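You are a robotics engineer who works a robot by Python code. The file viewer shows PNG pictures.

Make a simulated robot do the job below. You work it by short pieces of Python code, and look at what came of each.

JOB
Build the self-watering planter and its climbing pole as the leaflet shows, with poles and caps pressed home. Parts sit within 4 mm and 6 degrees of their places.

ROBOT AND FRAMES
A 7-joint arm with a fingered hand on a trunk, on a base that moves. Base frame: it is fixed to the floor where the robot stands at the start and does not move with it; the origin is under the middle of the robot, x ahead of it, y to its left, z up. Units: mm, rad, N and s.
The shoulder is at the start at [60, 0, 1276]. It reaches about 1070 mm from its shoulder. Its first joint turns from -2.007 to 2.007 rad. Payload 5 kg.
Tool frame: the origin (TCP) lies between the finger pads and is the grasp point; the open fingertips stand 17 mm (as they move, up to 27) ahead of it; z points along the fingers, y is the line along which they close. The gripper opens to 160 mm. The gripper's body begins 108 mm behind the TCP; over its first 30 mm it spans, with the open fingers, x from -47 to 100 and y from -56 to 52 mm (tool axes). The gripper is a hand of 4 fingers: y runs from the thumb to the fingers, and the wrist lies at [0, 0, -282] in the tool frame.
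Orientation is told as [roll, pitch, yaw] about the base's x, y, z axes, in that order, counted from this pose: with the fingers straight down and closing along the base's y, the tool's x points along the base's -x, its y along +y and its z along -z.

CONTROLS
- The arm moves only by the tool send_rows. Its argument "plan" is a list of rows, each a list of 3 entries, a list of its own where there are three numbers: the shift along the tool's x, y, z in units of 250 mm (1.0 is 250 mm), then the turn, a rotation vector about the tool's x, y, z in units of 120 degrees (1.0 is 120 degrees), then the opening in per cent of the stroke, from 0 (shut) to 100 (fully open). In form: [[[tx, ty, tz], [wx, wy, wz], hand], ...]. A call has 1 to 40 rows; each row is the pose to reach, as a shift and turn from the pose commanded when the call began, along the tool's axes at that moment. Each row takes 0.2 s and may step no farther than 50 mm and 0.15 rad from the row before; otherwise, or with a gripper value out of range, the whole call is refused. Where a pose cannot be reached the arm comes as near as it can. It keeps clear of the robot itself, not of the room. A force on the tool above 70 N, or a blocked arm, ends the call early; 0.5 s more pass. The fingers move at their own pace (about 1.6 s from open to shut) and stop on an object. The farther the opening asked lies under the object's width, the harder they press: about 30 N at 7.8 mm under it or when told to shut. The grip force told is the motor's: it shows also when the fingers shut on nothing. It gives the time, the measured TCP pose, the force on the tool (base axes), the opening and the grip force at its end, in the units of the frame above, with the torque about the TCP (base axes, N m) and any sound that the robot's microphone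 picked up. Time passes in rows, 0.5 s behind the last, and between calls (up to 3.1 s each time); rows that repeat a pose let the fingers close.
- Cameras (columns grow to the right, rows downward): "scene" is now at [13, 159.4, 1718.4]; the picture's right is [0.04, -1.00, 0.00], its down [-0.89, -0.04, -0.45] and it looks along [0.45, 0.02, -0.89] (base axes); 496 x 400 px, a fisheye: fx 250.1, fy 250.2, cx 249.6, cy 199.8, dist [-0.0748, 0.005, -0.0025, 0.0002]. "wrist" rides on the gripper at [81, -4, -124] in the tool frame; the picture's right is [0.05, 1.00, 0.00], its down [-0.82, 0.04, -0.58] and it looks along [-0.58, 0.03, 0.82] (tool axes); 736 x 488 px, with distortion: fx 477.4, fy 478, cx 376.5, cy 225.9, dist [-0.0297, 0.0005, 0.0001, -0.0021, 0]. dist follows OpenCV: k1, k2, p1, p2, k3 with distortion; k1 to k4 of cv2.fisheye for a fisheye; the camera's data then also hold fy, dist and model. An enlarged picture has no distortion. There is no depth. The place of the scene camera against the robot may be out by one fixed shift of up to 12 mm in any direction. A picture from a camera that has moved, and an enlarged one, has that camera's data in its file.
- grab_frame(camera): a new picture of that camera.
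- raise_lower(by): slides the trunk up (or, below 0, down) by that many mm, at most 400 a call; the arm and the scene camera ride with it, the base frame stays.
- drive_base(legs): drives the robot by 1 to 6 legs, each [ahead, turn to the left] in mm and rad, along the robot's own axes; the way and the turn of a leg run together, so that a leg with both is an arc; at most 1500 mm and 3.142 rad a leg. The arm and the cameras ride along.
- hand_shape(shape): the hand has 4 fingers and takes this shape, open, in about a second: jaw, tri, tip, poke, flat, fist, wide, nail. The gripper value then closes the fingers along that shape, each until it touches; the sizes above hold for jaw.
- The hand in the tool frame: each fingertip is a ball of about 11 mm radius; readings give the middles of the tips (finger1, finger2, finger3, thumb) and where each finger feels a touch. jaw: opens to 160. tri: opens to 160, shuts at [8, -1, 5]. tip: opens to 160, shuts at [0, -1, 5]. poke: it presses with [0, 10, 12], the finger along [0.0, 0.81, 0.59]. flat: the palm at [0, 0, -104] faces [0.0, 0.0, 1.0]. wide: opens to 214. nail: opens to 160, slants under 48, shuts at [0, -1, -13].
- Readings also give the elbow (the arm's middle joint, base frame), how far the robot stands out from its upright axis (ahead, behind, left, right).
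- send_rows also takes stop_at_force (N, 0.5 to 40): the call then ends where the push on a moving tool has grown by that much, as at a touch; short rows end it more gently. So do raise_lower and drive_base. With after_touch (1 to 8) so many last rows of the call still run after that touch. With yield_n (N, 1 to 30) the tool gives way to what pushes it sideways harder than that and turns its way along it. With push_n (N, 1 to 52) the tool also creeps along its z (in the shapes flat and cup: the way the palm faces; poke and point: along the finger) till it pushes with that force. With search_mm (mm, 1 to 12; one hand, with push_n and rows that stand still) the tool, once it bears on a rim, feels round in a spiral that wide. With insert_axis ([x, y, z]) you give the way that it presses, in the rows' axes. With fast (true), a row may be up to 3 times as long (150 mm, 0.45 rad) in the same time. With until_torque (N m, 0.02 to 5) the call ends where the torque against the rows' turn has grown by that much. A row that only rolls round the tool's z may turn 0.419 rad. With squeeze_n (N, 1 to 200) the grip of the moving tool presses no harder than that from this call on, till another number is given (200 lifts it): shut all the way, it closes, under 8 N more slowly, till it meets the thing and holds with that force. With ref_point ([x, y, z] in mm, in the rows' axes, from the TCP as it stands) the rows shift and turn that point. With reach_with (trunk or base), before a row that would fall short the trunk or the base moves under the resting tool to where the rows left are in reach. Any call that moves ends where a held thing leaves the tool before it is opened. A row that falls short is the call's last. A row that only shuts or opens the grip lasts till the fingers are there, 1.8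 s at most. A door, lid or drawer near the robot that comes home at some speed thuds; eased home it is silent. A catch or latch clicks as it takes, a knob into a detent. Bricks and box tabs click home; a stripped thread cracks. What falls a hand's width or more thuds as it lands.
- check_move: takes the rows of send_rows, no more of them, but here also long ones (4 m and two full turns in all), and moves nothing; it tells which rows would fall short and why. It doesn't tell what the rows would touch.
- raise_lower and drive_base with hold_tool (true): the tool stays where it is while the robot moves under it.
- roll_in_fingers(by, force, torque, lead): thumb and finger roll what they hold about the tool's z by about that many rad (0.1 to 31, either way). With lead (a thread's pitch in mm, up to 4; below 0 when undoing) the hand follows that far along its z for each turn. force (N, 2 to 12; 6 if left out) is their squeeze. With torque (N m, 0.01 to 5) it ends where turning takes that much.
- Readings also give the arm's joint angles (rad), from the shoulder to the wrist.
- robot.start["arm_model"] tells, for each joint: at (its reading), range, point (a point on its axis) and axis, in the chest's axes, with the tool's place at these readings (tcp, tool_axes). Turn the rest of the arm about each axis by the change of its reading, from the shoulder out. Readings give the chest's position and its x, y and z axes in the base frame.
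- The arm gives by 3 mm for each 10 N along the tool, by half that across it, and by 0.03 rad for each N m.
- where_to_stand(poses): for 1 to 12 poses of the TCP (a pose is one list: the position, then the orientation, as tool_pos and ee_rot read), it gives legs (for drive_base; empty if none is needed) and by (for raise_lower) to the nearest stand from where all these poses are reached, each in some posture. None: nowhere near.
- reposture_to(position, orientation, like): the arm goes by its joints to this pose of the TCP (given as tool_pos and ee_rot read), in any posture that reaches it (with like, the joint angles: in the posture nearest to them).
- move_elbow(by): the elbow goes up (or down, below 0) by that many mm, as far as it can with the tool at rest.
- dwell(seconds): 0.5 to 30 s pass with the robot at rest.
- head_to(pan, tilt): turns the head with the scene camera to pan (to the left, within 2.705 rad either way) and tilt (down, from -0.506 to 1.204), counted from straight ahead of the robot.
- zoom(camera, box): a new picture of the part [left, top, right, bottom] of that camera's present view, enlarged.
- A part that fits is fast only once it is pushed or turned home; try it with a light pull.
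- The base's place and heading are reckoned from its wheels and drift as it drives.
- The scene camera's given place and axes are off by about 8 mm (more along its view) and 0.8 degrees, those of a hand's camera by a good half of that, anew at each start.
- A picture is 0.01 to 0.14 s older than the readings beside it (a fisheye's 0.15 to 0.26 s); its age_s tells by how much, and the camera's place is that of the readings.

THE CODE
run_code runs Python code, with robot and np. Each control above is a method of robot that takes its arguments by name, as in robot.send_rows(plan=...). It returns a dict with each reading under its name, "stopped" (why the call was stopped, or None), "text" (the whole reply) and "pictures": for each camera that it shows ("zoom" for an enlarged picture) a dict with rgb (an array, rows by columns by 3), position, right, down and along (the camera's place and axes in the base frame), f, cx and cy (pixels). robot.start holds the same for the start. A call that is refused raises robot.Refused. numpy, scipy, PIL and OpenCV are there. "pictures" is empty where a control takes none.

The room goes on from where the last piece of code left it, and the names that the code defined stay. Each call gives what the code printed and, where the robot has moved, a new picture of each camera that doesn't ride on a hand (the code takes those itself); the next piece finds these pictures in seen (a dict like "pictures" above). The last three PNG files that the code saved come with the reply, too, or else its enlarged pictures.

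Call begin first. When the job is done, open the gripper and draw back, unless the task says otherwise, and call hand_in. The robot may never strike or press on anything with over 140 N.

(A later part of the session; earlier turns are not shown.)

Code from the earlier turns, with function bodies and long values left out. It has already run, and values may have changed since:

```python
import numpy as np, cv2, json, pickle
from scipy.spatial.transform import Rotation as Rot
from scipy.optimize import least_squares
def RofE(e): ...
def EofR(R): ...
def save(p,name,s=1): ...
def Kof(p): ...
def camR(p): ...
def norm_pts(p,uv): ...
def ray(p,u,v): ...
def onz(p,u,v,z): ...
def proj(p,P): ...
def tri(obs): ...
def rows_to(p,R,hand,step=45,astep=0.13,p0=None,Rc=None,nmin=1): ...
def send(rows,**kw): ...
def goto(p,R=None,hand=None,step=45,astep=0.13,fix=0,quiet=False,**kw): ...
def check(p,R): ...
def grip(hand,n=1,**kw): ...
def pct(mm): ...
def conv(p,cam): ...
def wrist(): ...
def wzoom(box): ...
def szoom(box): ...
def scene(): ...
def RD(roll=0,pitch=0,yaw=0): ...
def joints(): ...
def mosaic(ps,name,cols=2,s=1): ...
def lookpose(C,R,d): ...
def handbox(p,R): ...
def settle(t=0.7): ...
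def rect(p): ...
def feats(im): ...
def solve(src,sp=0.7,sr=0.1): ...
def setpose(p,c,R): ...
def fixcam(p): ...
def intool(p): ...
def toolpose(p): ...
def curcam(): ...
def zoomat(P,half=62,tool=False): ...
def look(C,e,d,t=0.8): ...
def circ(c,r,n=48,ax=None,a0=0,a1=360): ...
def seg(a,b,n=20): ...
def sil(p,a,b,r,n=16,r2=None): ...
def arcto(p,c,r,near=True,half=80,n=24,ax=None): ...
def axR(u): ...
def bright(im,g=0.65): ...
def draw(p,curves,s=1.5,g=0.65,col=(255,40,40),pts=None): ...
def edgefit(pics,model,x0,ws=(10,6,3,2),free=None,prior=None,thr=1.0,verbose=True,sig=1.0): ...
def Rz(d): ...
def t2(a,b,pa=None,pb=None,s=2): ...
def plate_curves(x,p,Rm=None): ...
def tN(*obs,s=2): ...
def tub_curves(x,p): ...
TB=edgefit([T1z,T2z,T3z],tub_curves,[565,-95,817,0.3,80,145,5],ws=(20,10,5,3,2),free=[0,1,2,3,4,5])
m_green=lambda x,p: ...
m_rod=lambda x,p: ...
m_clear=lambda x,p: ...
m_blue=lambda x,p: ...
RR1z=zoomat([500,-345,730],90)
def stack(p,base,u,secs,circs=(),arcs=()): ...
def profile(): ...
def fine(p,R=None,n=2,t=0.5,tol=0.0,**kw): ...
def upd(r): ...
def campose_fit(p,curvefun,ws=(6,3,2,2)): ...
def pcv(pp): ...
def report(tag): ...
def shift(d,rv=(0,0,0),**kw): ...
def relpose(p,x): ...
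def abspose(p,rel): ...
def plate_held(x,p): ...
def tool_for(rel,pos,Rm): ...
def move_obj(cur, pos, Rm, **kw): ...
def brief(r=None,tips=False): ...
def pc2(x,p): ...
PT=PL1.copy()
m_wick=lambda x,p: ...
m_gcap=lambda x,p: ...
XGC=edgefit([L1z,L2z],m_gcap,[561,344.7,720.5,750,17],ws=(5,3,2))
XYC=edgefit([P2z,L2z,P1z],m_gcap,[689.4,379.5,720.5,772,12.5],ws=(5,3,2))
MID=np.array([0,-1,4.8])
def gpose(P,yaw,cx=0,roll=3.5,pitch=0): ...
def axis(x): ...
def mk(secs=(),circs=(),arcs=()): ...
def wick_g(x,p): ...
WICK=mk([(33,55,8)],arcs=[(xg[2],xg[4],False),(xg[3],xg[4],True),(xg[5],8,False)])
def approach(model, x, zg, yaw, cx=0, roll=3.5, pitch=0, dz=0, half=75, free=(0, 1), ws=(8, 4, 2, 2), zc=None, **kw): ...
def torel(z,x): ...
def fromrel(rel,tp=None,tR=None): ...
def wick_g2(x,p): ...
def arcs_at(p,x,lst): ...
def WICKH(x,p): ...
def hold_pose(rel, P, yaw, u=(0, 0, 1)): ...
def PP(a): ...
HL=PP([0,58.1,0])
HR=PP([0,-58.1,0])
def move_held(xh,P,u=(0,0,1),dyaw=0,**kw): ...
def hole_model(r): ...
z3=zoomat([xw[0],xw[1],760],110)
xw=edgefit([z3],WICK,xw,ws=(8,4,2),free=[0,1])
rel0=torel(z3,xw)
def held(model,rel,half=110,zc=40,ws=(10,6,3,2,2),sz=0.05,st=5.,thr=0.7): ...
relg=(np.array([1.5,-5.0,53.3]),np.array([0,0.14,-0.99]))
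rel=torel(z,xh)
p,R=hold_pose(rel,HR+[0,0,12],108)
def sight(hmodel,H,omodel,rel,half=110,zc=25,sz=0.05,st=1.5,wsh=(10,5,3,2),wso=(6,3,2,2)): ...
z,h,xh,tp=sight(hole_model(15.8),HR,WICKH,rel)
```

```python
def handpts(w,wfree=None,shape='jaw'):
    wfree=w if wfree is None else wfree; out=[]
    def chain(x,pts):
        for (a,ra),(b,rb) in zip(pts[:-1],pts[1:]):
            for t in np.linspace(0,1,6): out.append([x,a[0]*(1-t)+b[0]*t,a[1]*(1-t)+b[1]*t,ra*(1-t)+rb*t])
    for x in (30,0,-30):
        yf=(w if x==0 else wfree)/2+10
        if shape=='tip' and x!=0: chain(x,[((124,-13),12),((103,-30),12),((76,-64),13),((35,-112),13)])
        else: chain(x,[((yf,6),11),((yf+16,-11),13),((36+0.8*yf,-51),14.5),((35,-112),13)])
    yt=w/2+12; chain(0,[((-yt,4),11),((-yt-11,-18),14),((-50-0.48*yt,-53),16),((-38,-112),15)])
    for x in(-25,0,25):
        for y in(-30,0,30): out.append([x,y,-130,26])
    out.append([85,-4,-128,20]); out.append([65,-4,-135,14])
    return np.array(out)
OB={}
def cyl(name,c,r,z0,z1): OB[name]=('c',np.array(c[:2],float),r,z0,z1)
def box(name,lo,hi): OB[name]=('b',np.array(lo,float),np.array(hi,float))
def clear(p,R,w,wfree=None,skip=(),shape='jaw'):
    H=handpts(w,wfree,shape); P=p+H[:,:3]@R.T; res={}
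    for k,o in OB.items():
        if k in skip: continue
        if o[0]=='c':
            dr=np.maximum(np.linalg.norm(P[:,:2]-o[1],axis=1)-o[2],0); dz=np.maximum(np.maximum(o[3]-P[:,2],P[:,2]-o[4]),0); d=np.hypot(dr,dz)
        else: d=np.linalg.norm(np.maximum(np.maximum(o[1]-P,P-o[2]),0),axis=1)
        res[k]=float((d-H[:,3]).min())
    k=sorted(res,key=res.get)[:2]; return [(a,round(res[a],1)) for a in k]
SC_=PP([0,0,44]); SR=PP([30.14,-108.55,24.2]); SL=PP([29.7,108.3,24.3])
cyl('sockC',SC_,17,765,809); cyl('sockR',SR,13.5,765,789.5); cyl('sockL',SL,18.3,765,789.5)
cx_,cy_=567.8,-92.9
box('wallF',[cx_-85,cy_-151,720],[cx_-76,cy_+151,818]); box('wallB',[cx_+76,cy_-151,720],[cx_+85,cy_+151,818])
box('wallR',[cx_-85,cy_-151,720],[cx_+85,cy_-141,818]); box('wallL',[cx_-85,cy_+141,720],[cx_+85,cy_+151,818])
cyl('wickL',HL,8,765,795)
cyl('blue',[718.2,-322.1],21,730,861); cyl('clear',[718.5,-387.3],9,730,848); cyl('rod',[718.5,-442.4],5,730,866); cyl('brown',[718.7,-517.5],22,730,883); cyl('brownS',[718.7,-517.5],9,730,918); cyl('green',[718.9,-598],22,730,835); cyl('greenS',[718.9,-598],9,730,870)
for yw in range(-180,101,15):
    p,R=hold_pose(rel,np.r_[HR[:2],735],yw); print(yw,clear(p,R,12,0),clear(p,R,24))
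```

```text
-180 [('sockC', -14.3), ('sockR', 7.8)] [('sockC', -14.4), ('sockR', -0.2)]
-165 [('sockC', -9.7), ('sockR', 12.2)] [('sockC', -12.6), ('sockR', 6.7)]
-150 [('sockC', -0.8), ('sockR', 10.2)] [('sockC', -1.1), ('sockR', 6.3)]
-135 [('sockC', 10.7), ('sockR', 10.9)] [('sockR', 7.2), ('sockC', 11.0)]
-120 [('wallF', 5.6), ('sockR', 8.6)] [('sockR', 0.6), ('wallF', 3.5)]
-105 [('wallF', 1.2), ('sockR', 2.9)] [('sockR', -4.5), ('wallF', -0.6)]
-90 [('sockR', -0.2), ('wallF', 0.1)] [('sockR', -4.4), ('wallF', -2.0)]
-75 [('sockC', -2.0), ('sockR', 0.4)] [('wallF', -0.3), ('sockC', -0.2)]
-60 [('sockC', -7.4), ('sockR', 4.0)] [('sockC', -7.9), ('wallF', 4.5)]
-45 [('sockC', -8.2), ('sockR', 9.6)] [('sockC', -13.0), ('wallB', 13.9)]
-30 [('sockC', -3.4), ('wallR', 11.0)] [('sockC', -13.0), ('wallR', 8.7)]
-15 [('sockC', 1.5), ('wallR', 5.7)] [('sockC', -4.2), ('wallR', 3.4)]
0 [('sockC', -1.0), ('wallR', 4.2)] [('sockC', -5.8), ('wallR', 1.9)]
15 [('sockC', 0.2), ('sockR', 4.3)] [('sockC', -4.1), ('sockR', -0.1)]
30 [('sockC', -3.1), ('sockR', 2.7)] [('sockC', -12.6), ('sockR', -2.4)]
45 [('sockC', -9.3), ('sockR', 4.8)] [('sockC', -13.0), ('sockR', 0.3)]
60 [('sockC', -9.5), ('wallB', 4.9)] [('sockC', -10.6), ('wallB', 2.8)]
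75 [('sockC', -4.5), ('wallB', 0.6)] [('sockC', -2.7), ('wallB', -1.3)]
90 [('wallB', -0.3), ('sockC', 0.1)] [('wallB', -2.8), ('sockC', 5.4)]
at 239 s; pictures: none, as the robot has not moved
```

```python
for yw in (80,0,-70,-133):
    p,R=hold_pose(rel,HR+[0,10 if yw==80 else 0,115],yw); r=goto(p,R,step=25,quiet=True)
brief(); joints()
p,R=hold_pose(rel,HR+[0,0,12],-133); print(check(p,R)[:100]); goto(p,R,step=15,stop_at_force=3); settle(); joints()
z,h,xh,tp=sight(hole_model(15.8),HR,WICKH,rel)
save(draw(z,WICKH(xh,z)+hole_model(15.8)(h,z),1.6,g=0.5),'a.png')
```

```text
t=248.0 pos=[565.3, -150.7, 934.4] rpy=[8.8, 0.1, -133.3] F=[-0.3, 0.2, -0.3] M=[0.04, -0.01, 0.02] w=8.1 ff=9.0 stop=None 
q [1.454, 0.656, 1.414, 2.405, -1.379, 0.981, 1.248] elbow [ 261. -278. 1454.] chest [ 133.8  -43.7 1148.8]
every row is in reach
fingertips at the last pose, as now bent (base frame): [[606.0, 60.0, 827.0], 
t=252.6 pos=[565.5, -147.0, 829.5] rpy=[8.8, 0.1, -133.2] F=[0.6, -0.1, -0.7] M=[0.03, 0.01, -0.04] w=8.2 ff=8.2 stop=None 
q [1.189, 0.829, 1.058, 2.412, -1.742, 0.869, 1.578] elbow [ 335. -306. 1393.] chest [ 134.3  -43.7 1148.2]
fit [567.83, -150.16, 765.2] med 0.26 n ['25/25']
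fit [570.93, -147.48, 779.1, -0.62, 1.69] med 0.35 n ['96/98']
  part - hole [ 3.1   2.67 13.9 ] tilt [-0.6  1.7]
at 253 s; pictures: scene, a.png
```

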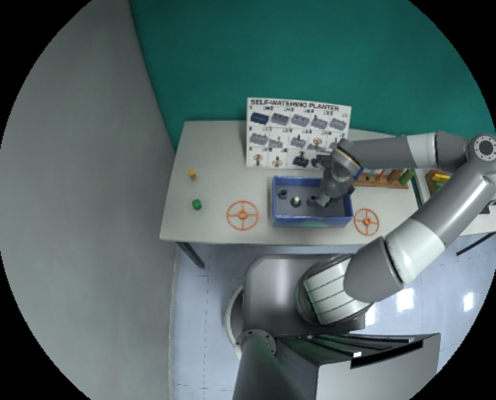

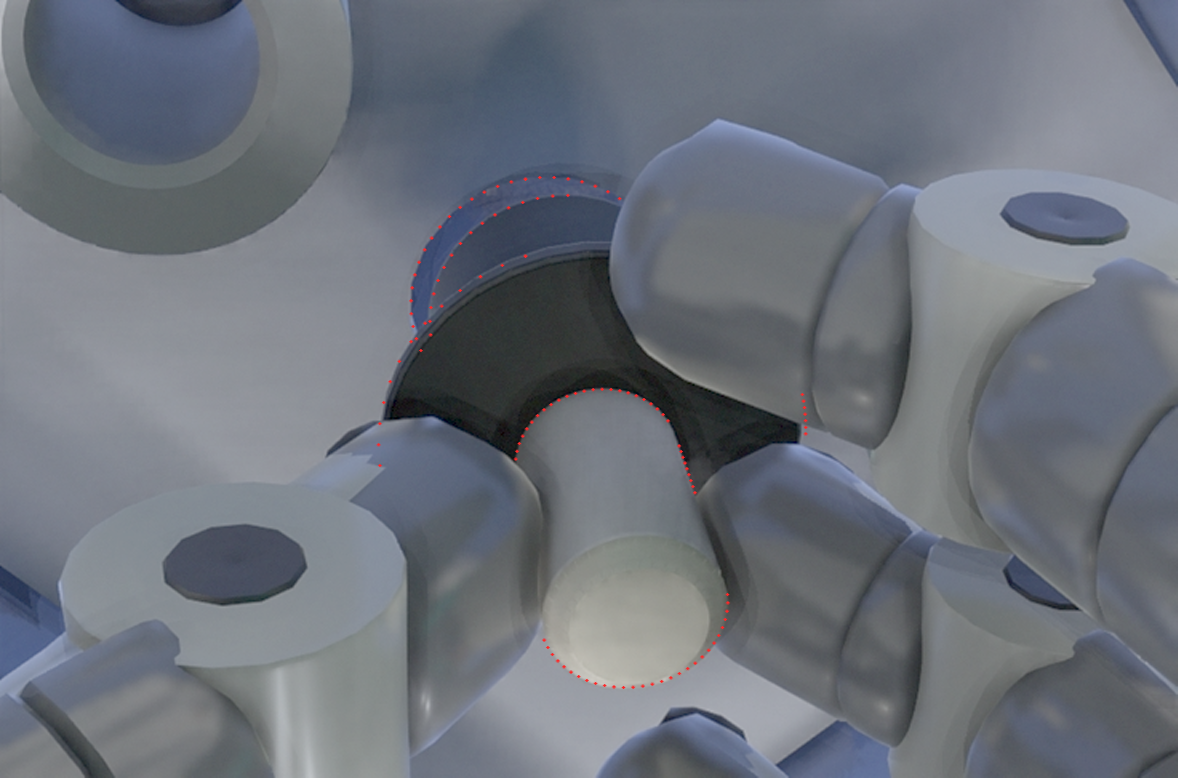

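```python
rel=torel(z,xh)
for dz in (7,4):
    move_held(xh,h[:3]+[0,0,dz],tp=tp); settle(0.5)
    z,h,xh,tp=sight(hole_model(15.8),HR,WICKH,rel); rel=torel(z,xh)
im0=draw(z,WICKH(xh,z)+hole_model(15.8)(h,z),1,g=0.5)
r=move_held(xh,h[:3]+[0,0,-34],tp=tp,step=3,stop_at_force=3); settle(0.5); brief()
z=zoomat(HR+[0,0,15],110); xh=fromrel(rel,*toolpose(z)); print(xh)
mosaic([im0,draw(z,WICKH(xh,z),1,g=0.5)],'a.png')
```

```text
fit [568.74, -151.12, 765.2] med 0.39 n ['25/25']
fit [569.17, -150.38, 773.74, -1.13, 0.75] med 0.33 n ['94/98']
  part - hole [0.43 0.74 8.54] tilt [-1.1  0.8]
fit [568.62, -150.24, 765.2] med 0.22 n ['24/25']
fit [568.27, -150.9, 767.17, 0.37, -0.12] med 0.36 n ['93/98']
  part - hole [-0.35 -0.66  1.97] tilt [ 0.4 -0.1]
t=258.5 pos=[564.8, -153.5, 790.3] rpy=[6.1, 1.4, -132.8] F=[-0.8, 0.9, 1.0] M=[0.01, 0.03, -0.02] w=7.7 ff=9.1 stop=stopped in row 12: the force on the tool changed by as much as was asked; the commanded pose now lies on the row's line, as far along as the tool got 
t=259.0 pos=[564.7, -153.5, 790.3] rpy=[6.1, 1.4, -132.8] F=[0.3, 0.3, 1.6] M=[0.0, -0.03, -0.01] w=7.7 ff=8.9 stop=None 
[ 568.65 -152.1   739.28   -0.09   -0.09]
at 259 s; pictures: scene, a.png
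```

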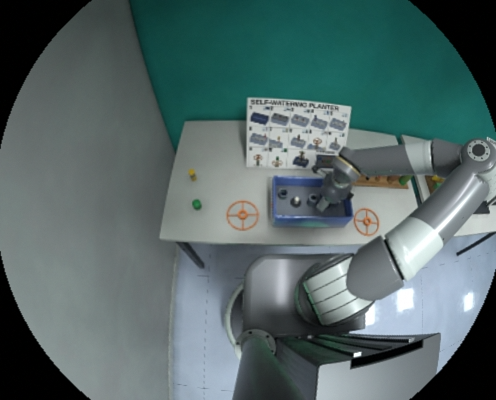

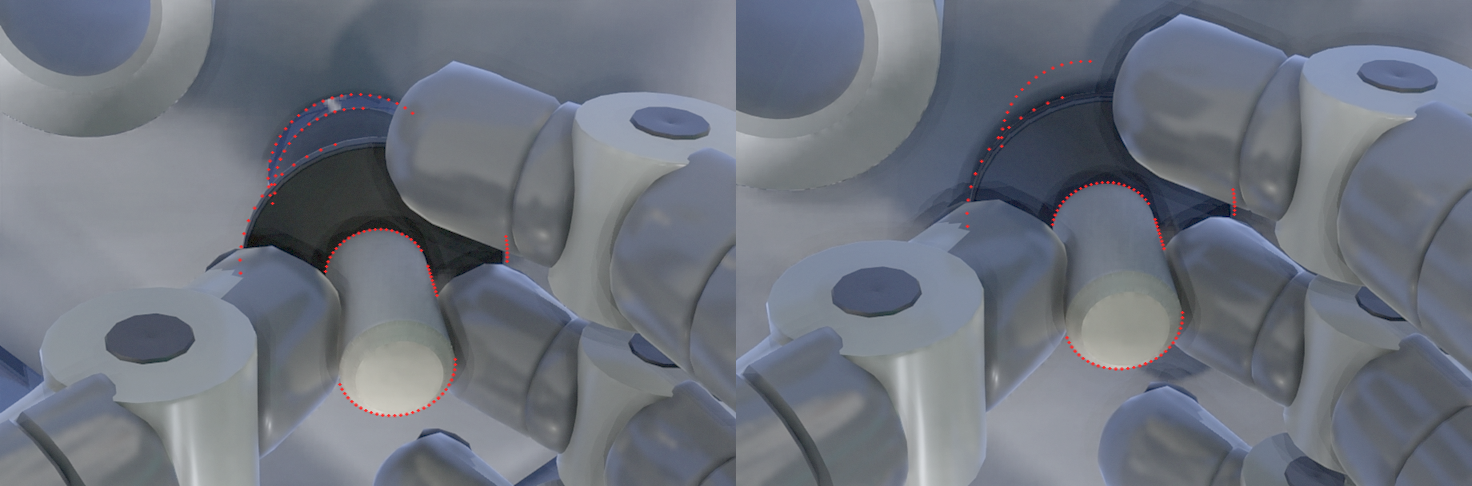

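```python
shift([0,0,0.5]); grip(pct(25),n=2); shift([0,0,25],step=10,stop_at_force=4); brief(); shift([0,0,80],step=20); 
goto([568,-100,960],RD(0,10,-60),hand=100,quiet=True)
Q1=look([568,-93,770],(0,35,0),350); Q1z=wzoom([140,80,610,392])
Q2=look([568,-93,770],(0,3,0),320); Q2z=wzoom([110,60,630,405]); joints()
def pc2(x,p): return plate_curves(x,p)[8:]
PT2=edgefit([Q1z,Q2z],pc2,PT,ws=(5,3,2),free=[0,1,2,3])
WL=edgefit([Q1z,Q2z],WICK,np.r_[HL[:2],735.5,0,0],ws=(5,3,2),free=[0,1,2])
WR=edgefit([Q1z,Q2z],WICK,np.r_[HR[:2],735.5,0,0],ws=(5,3,2),free=[0,1,2])
mosaic([draw(p,pc2(PT2,p)+WICK(WL,p)+WICK(WR,p),1.6) for p in (Q1z,Q2z)],'a.png',1)
```

```text
t=260.6 pos=[564.7, -153.7, 790.2] rpy=[6.0, 1.4, -132.8] F=[-0.1, 0.2, 0.7] M=[0.01, -0.0, 0.02] w=23.7 ff=0.1 stop=None tips=[[30.7, 22.0, 5.7], [-0.4, 22.4, 5.9], [-29.2, 22.4, 5.9], [-0.6, -24.5, 5.2]] 
t=262.0 pos=[565.3, -152.7, 815.2] rpy=[6.0, 1.4, -132.8] F=[-0.9, 0.1, -0.1] M=[-0.0, 0.02, -0.01] w=23.8 ff=0.1 stop=None 
box [ 468. -205.  927.] [ 699.    2. 1166.]
t=268.6 pos=[561.8, -97.9, 972.9] rpy=[0.3, 34.8, 0.3] F=[0.2, -0.0, -0.1] M=[0.04, -0.01, 0.03] w=159.4 ff=0.0 stop=None 
box [ 371. -204.  890.] [ 531.    3. 1085.]
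t=270.9 pos=[473.1, -99.8, 911.9] rpy=[-0.2, 2.9, -0.1] F=[0.1, 0.1, 0.4] M=[-0.01, -0.01, 0.01] w=159.4 ff=0.1 stop=None 
q [1.522, 0.97, 1.569, 2.552, -1.534, 1.316, -1.023] elbow [ 248. -362. 1364.] chest [ 134.   -43.6 1147.5]
fit [568.66, -93.16, 765.65, 0.35, 73.0, 138.64, 58.26, 15.9, 44.0, 17.01, 9.29, 30.14, -108.55, 24.18, 13.49, 9.25, 29.56, 108.22, 24.27, 18.3, 14.33] med 0.47 n ['292/294', '294/294']
fit [568.32, -33.91, 737.87, 0.0, 0.0] med 0.15 n ['87/87', '83/87']
fit [567.98, -152.37, 737.67, 0.0, 0.0] med 0.19 n ['87/87', '82/87']
at 271 s; pictures: scene, a.png
```

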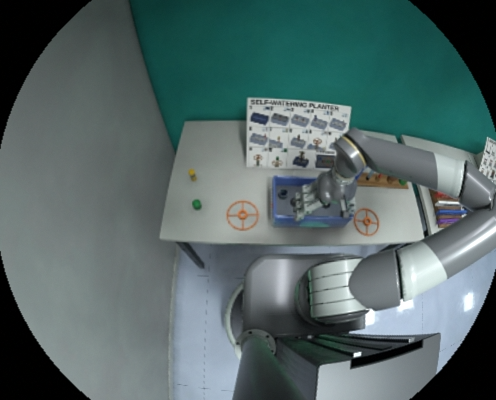

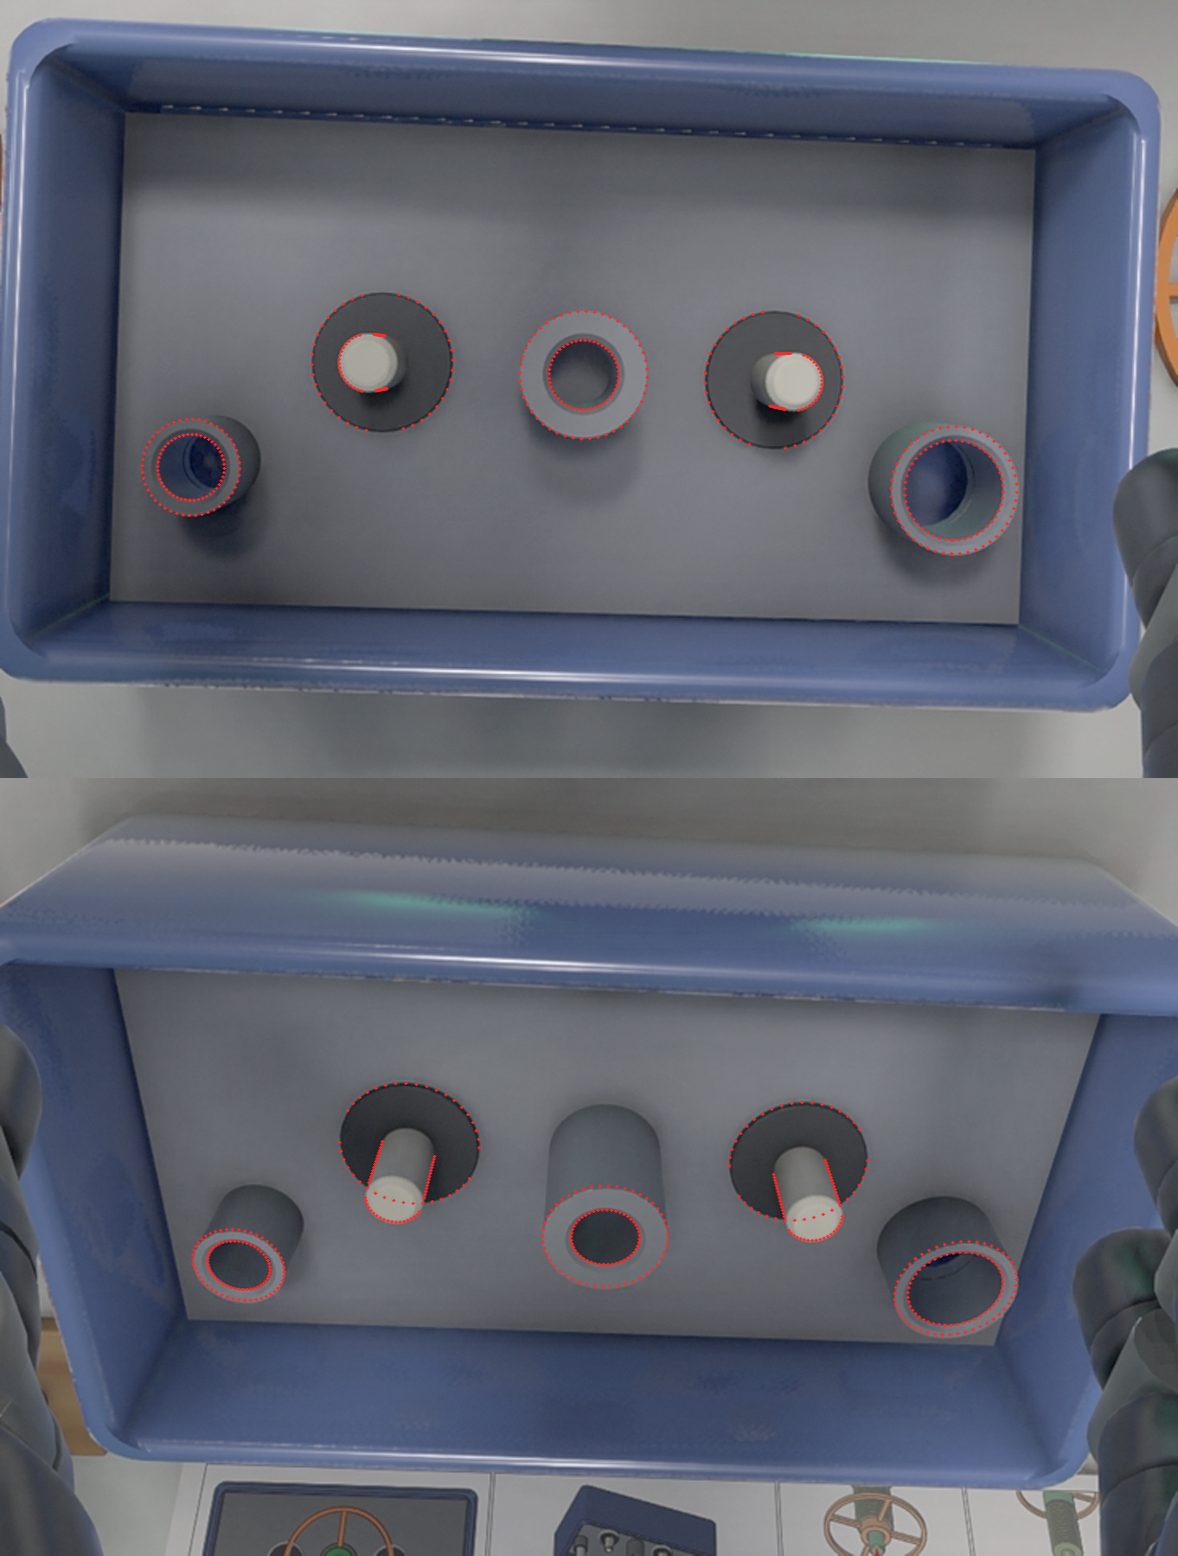

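```python
PT[:4]=[568.3,-92.95,765.4,0.33]
SC_=PP([0,0,44]); SR=PP([30.14,-108.55,24.2]); SL=PP([29.7,108.3,24.3])
cyl('wickR',HR,8,765,797)
for k in range(8): box(f'leaf{k}',[750+k*24,-265,720],[945,160,725+(k+1)*35])
BLUE=mk([(3,90,13.8),(112,129,20.8)],circs=[(130.9,17.87)],arcs=[(130.9,20.8,False),(0,13.8,True)])
xb=np.array([718.25,-322.1,730.1,0,0])
for yw in (0,-45,-90,-135):
    p,R=gpose([xb[0],xb[1],850],yw,cx=9,roll=3); print(yw,clear(p,R,60,skip=('blue',)))
goto([560,-130,1000],RD(0,0,-20),quiet=True,hand=pct(62))
p,R=gpose([xb[0],xb[1],850],-90,cx=9,roll=3); print(check(p+[0,0,130],R)[:200])
goto(p+[0,0,130],R,quiet=True); goto(p+[0,0,60],R,step=25); settle(); joints()
z1=zoomat([xb[0],xb[1],810],140); save(draw(z1,BLUE(xb,z1),1.6),'a.png')
Sa=szoom([160,140,380,260]); 
def known(p):
    return tub_curves(TB,p)+plate_curves(PT,p)[8:]+WICK(WL,p)+WICK(WR,p)+m_gcap(XGC,p)+m_gcap(XYC,p)+[circ([529.6,164.8,724],59)]
save(draw(Sa,known(Sa),3),'b.png')
```

```text
0 [('clear', 3.1), ('leaf2', 37.6)]
-45 [('clear', 17.2), ('leaf2', 43.6)]
-90 [('clear', 28.6), ('leaf2', 44.2)]
-135 [('clear', -8.1), ('rod', 36.2)]
every row is in reach
fingertips at the last pose, as now bent (base frame): [[818.0, -43.0, 982.0], [828.0, -72.0, 982.0], [837.0, -100.0, 982.0], [733.0, -103.0, 979.0]]
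t=276.5 pos=[718.8, -330.8, 916.3] rpy=[3.0, 0.0, -90.1] F=[0.4, 0.5, -0.9] M=[-0.01, 0.0, -0.01] w=62.2 ff=0.0 stop=None 
q [1.285, 1.093, 1.222, 1.649, -1.499, 1.389, -0.194] elbow [ 330. -367. 1313.] chest [ 134.6  -43.4 1147.2]
at 277 s; pictures: scene, a.png, b.png
```

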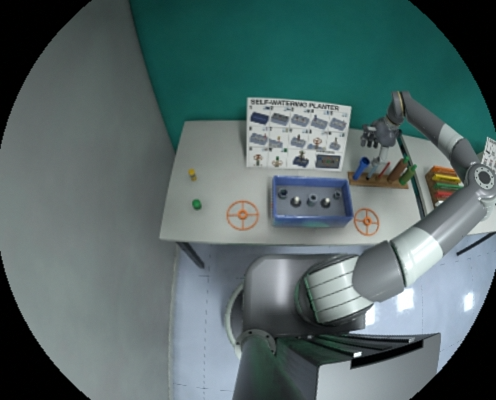

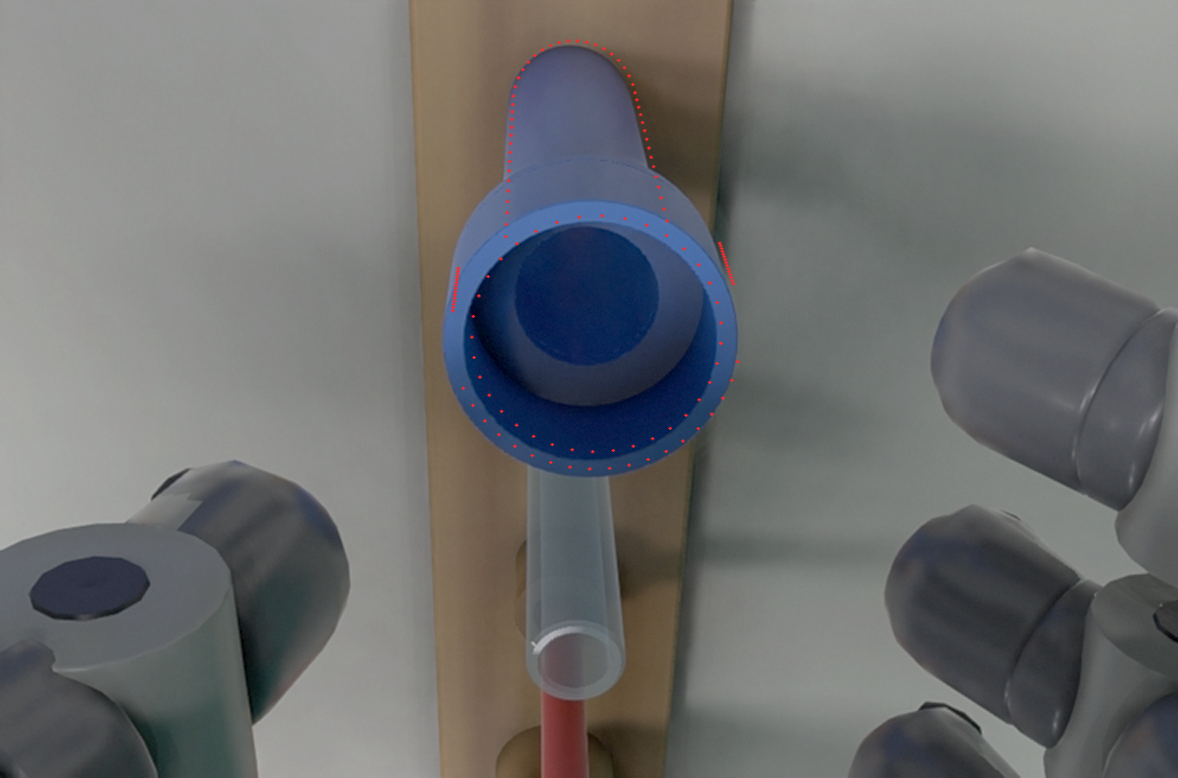

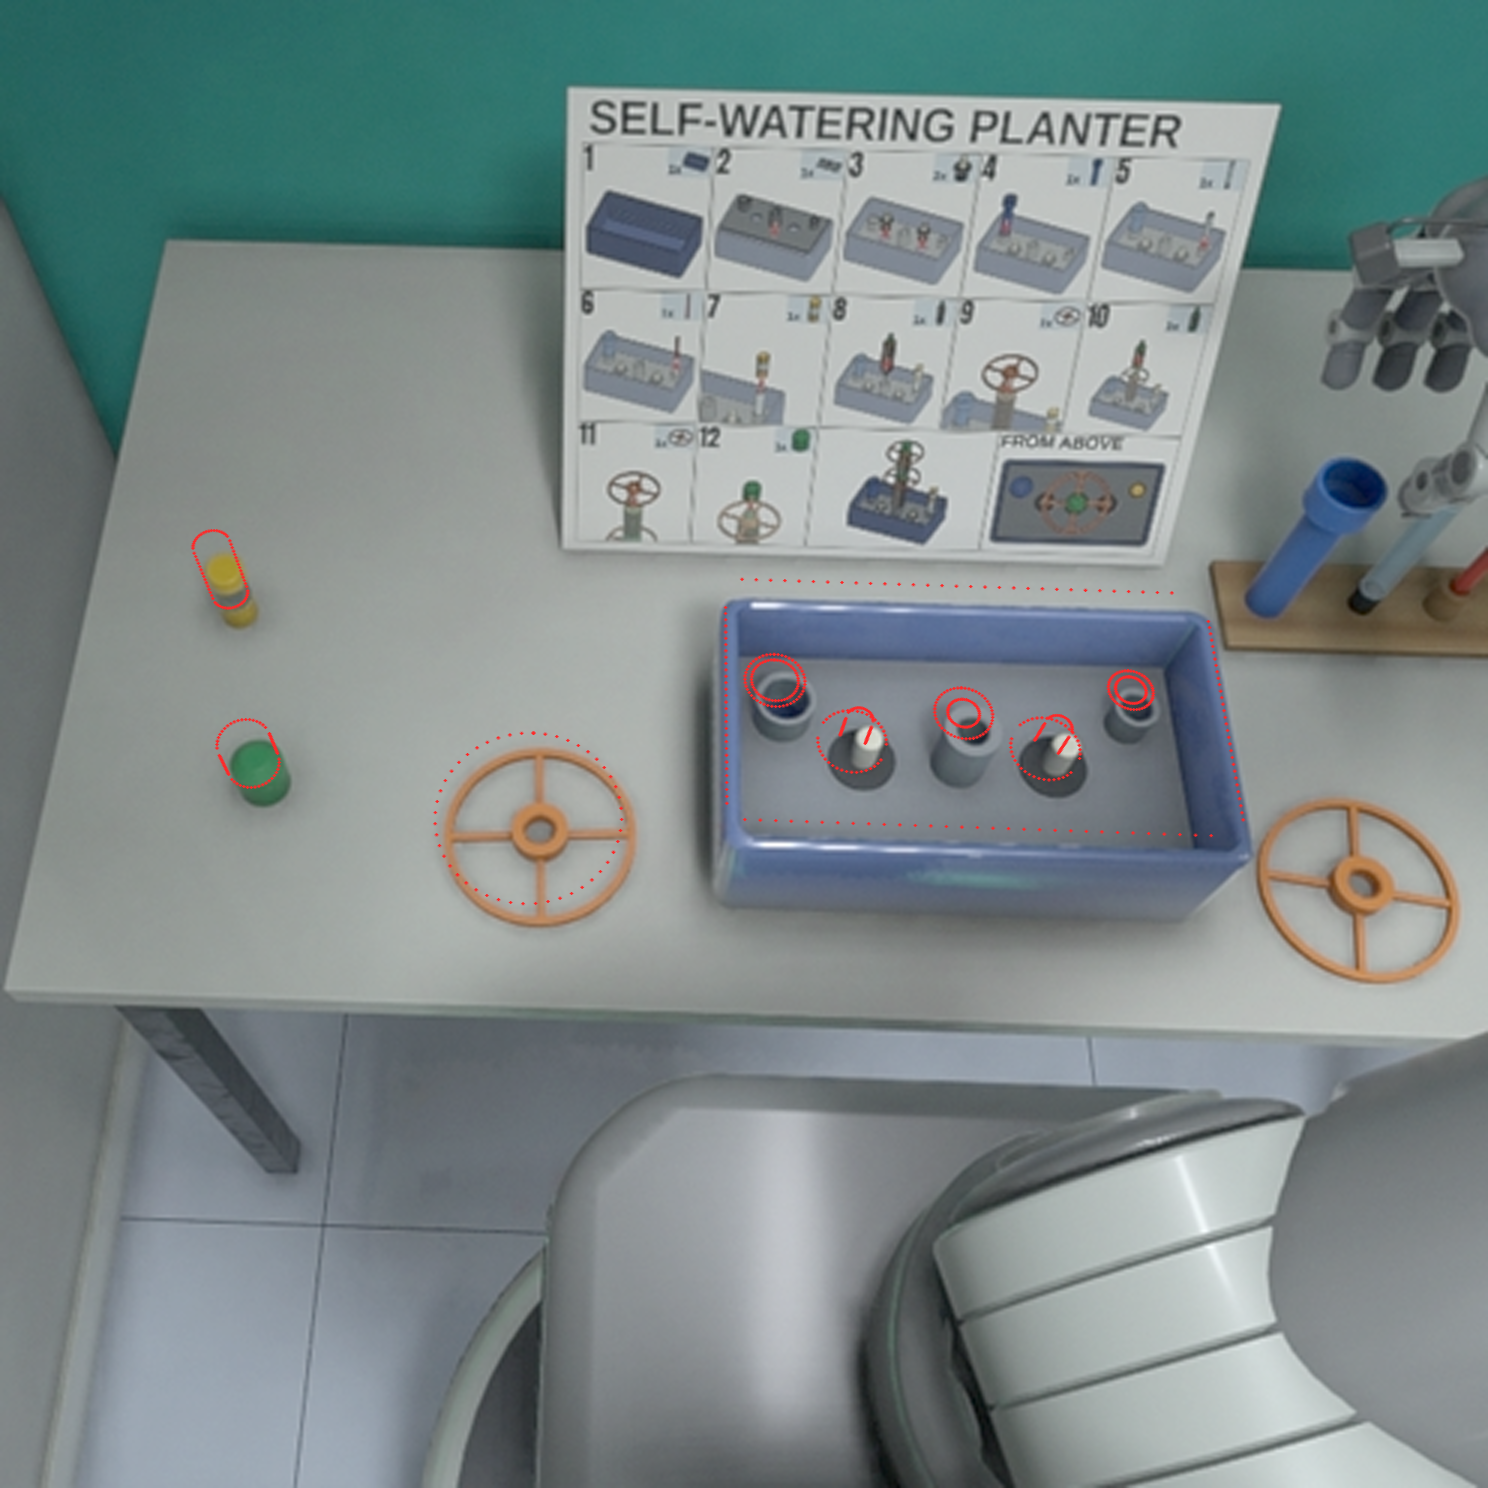

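```python
cor=[([689.7,379,773],(225,570)),([560.9,344.8,757.5],(256,763)),([529.55,164.8,732.8],(540,829)),(SL,(782,700)),(SC_,(969,733)),(SR,(1133,711)),([718.25,-322.1,861],(1350,484)),([750.7,158,725.7-1.5],(562,547)),([682.8,-293.8,730],(1227,647))]
hubR=onz(RR1z,358,290,732.8); print('hubR',hubR); cor.append((hubR,(1363,884)))
def sfix(p,x): return setpose(dict(p),p['pos0']+p['R0']@x[:3],p['R0']@Rot.from_rotvec(np.radians(x[3:])).as_matrix())
so=least_squares(lambda x:np.r_[(proj(sfix(Sa,x),[c[0] for c in cor])-(np.array([c[1] for c in cor])+.5)/3+.5).ravel()/0.5,x[:3]/10,x[3:]/0.8],np.zeros(6),loss='soft_l1')
SE=so.x; print(SE,so.fun[:-6].reshape(-1,2).T*0.5)
_fixw=fixcam
def fixcam(p):
    if p['cam']=='scene':
        q=sfix(p,SE); p.update(q); return p
    return _fixw(p)
xb,z1=approach(BLUE,xb,850,-90,cx=9,roll=3,half=140,zc=810,ws=(12,6,3,2),dz=20,stop_at_force=3,step=10)
xb,z2=approach(BLUE,xb,850,-90,cx=9,roll=3,half=150,zc=810,ws=(12,6,3,2),stop_at_force=3,step=10)
z3=zoomat([xb[0],xb[1],820],170); xb=edgefit([z3],BLUE,xb,ws=(12,6,3,2),free=[0,1,3,4]); rel0=torel(z3,xb); print(rel0,rel0[0]+rel0[1]*120)
save(draw(z3,BLUE(xb,z3),1.6),'a.png')
```

```text
hubR [ 511.34 -347.07  732.8 ]
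[-2.16 -8.94 -8.81  0.24 -0.24  0.22] [[-0.02 -0.57 -0.66  0.07  0.23  0.86 -0.32  0.73  0.66 -0.67]
 [ 0.82 -1.31  0.27  0.03 -0.08 -0.75  0.74  0.15 -0.47  0.03]]
fit [717.15, -323.12, 730.1, 0.0, 0.0] med 0.72 n ['122/135']
 tool err [ -1.4  -1.  -40.8] part in tool [ 8.2 -5.6 65.4]
t=279.9 pos=[719.1, -332.3, 873.9] rpy=[3.0, -0.1, -90.1] F=[-0.1, 0.2, 0.2] M=[0.0, -0.02, 0.0] w=62.2 ff=0.0 stop=None 
fit [717.64, -322.56, 730.1, 0.0, 0.0] med 0.65 n ['125/135']
 tool err [ -2.    0.7 -19. ] part in tool [ 9.7 -4.  23.7]
t=281.6 pos=[717.3, -333.6, 855.8] rpy=[3.0, -0.1, -89.6] F=[-0.1, 0.3, -0.2] M=[0.03, -0.02, 0.0] w=62.2 ff=0.0 stop=None 
fit [717.57, -323.75, 730.1, -0.07, -0.25] med 0.49 n ['112/135']
(array([  9.42,  -6.7 , 125.69]), array([-0.01,  0.05, -1.  ])) [ 8.61 -0.57  5.85]
at 282 s; pictures: scene, a.png
```

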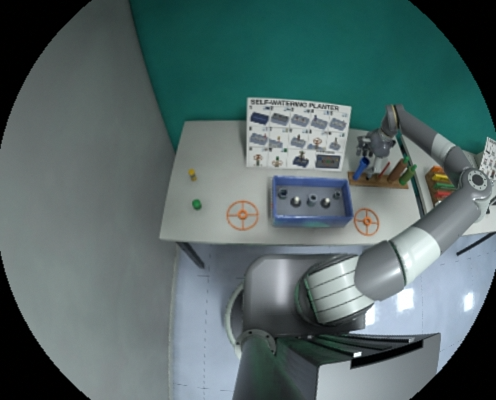

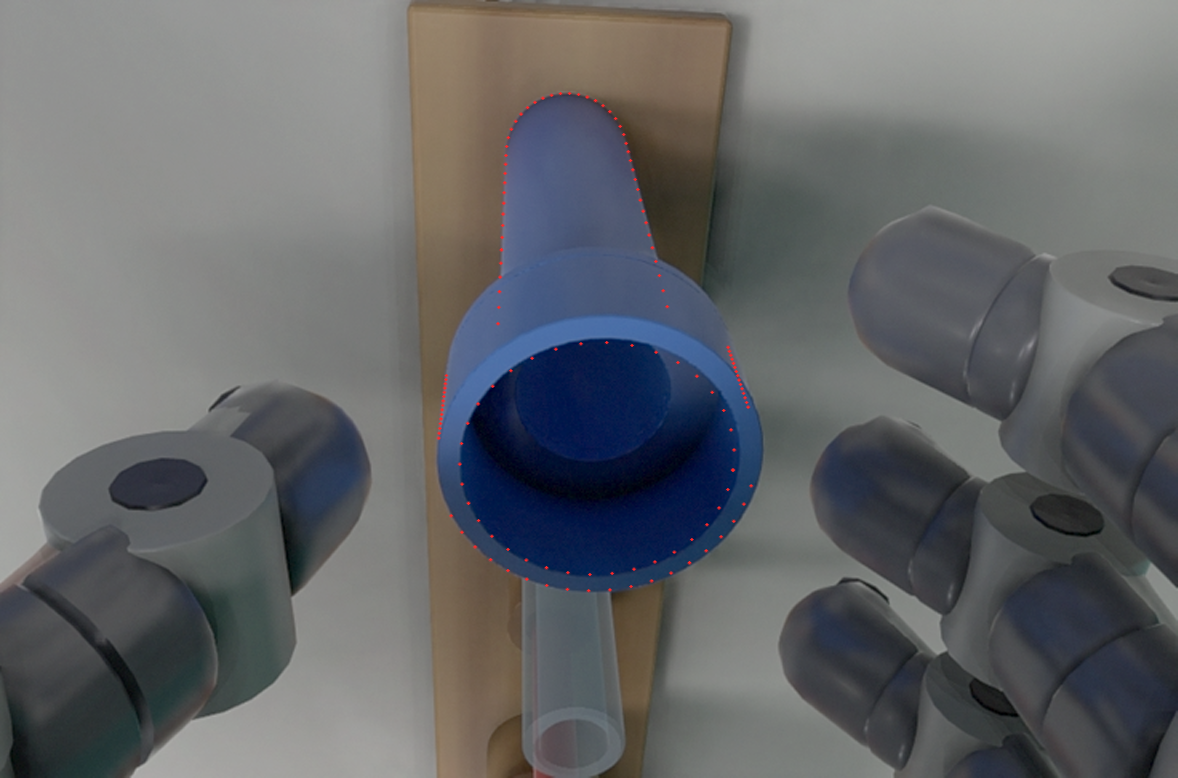

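```python
grip(pct(46)); grip(pct(10),n=4,squeeze_n=14); settle(0.7); brief(tips=True)
BLUEH=lambda x,p: stack(p,x[:3],axis(x),[(3,65,13.8)],circs=[(130.9,17.95)],arcs=[(130.9,20.9,False),(0,13.8,True)])
def held(model,rel,half=150,zc=80,ws=(16,10,6,3,2,2),st=5.,thr=0.7):
    z=zoomat(fromrel(rel)[:3]+axis(fromrel(rel))*zc,half); x0=fromrel(rel,*toolpose(z))
    x=edgefit([z],model,x0,ws=ws,thr=thr,free=[0,1,3,4],prior=lambda y:(y[3:5]-x0[3:5])/st)
    return x,z
xh,za=held(BLUEH,rel0); rel=torel(za,xh)
r=shift([0,0,12],step=3,stop_at_force=4); settle(0.5); brief()
xh2,zb=held(BLUEH,rel); rel=torel(zb,xh2)
mosaic([draw(za,BLUEH(xh,za),1),draw(zb,BLUEH(xh2,zb),1)],'a.png')
```

```text
t=282.7 pos=[717.3, -333.6, 855.8] rpy=[3.0, -0.1, -89.6] F=[-0.0, 0.1, -0.1] M=[0.01, 0.01, -0.01] w=46.2 ff=0.0 stop=None tips=[[30.7, 33.0, 5.8], [-0.1, 32.7, 6.2], [-30.1, 34.3, 7.0], [-0.5, -34.8, 3.9]] 
t=284.0 pos=[717.3, -333.6, 855.9] rpy=[3.0, -0.1, -89.5] F=[0.0, -0.2, 0.3] M=[-0.05, -0.02, 0.0] w=29.0 ff=9.3 stop=None tips=[[30.3, 22.6, 6.1], [-0.7, 27.7, 7.3], [-29.8, 20.9, 4.7], [-0.4, -27.2, 4.3]] {'touch': [[24.1, 15.5, 5.7], [2.3, 20.0, 5.8], None, [2.4, -16.3, 5.0]]}
t=284.7 pos=[717.3, -333.6, 855.8] rpy=[3.0, -0.2, -89.7] F=[-0.1, -0.2, 0.0] M=[0.04, 0.02, 0.0] w=29.1 ff=9.8 stop=None tips=[[30.3, 22.6, 6.1], [-0.7, 27.7, 7.3], [-29.4, 20.7, 4.8], [-0.4, -27.2, 4.3]] {'touch': [[24.0, 15.5, 5.2], [1.2, 19.7, 5.5], None, [3.3, -16.7, 4.9]]}
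fit [716.91, -323.62, 730.1, 1.34, -0.34] med 0.42 n ['91/105']
t=286.6 pos=[716.0, -331.7, 867.3] rpy=[3.0, -0.2, -89.7] F=[-0.5, -0.2, -0.2] M=[-0.0, -0.01, 0.0] w=29.1 ff=9.4 stop=None 
fit [716.22, -321.89, 741.96, 1.46, -0.8] med 0.4 n ['89/105']
at 287 s; pictures: scene, a.png
```

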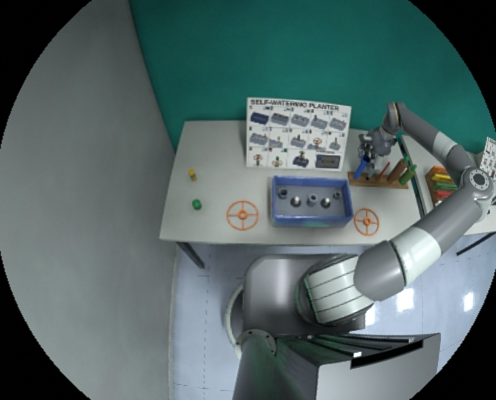

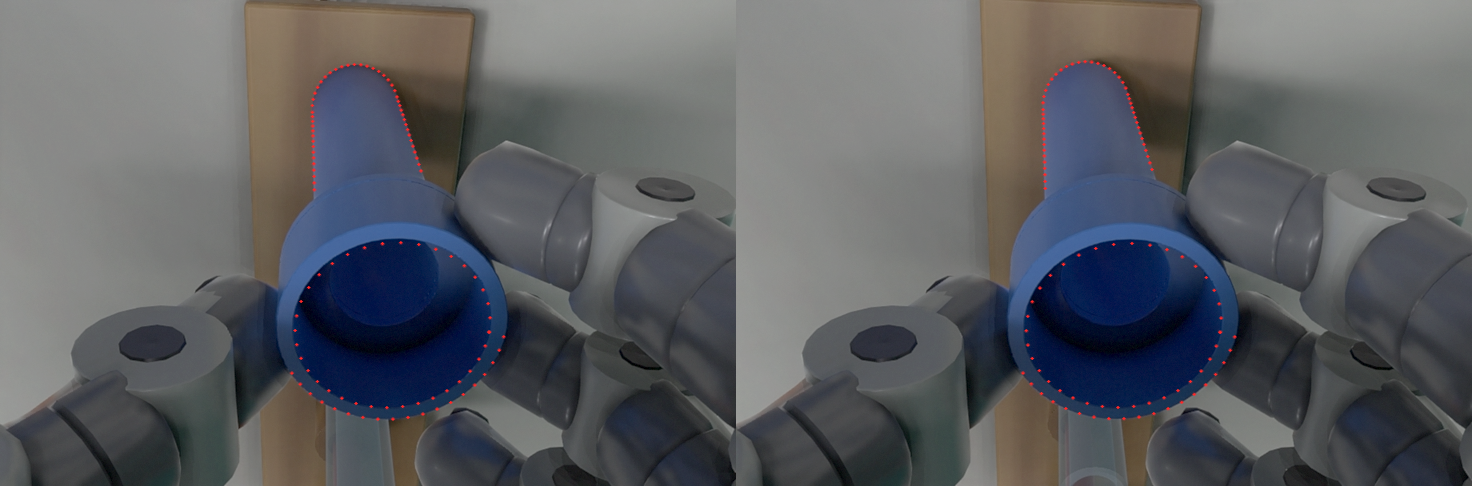

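```python
r=shift([0,0,40],step=5,stop_at_force=4); brief()
assert not r['stopped']
shift([0,0,65],step=20); settle(0.5); brief(tips=True)
xh,za=held(BLUEH,rel); rel=torel(za,xh)
p,R=hold_pose(rel,[600,-300,850],-90); goto(p,R,step=25,quiet=True)
p,R=hold_pose(rel,np.r_[SL[:2],850],-90); goto(p,R,step=25,quiet=True)
p,R=hold_pose(rel,SL+[0,0,14],-90); goto(p,R,step=15,stop_at_force=3); settle(); joints()
def sock_model(ro,ri,a=(-100,100)): return lambda x,p: arcs_at(p,np.r_[x[:3],0,0],[(0,ro,a[0],a[1]),(-1.0*0,ri,a[0],a[1])])
z=zoomat(SL+[0,0,60],150); xh=fromrel(rel,*toolpose(z))
zz=zoomat(SL+[0,0,5],45)
mosaic([draw(z,BLUEH(xh,z),1),draw(zz,BLUEH(xh,zz)+[circ(SL,18.3),circ(SL,14.33)],1)],'a.png')
Sa=szoom([262,150,322,210]); save(draw(Sa,BLUEH(xh,Sa)+[circ(SL,18.3)],2),'b.png')
```

```text
t=288.8 pos=[716.8, -331.1, 907.7] rpy=[3.1, -0.1, -89.7] F=[-0.1, -0.2, 0.1] M=[0.02, -0.02, 0.0] w=28.8 ff=9.4 stop=None 
t=290.6 pos=[716.8, -332.5, 973.5] rpy=[3.0, -0.2, -89.6] F=[0.1, -0.1, -0.4] M=[0.01, -0.01, -0.01] w=28.8 ff=9.5 stop=None tips=[[30.3, 22.6, 6.1], [-0.7, 27.7, 7.3], [-29.4, 20.7, 4.8], [-0.4, -27.2, 4.3]] {'touch': [[24.1, 17.7, 6.7], [1.9, 19.9, 5.7], None, [3.1, -17.3, 5.2]]}
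fit [716.42, -324.2, 847.25, 1.45, 0.35] med 0.43 n ['92/105']
t=297.3 pos=[595.2, 5.9, 930.6] rpy=[4.4, 0.4, -90.0] F=[-0.9, -1.0, -0.4] M=[-0.03, -0.0, -0.03] w=28.5 ff=9.7 stop=None 
q [1.047, 0.862, 1.44, 2.309, -1.47, 1.175, 0.792] elbow [ 377. -281. 1395.] chest [ 133.6  -43.1 1147.7]
at 298 s; pictures: scene, a.png, b.png
```

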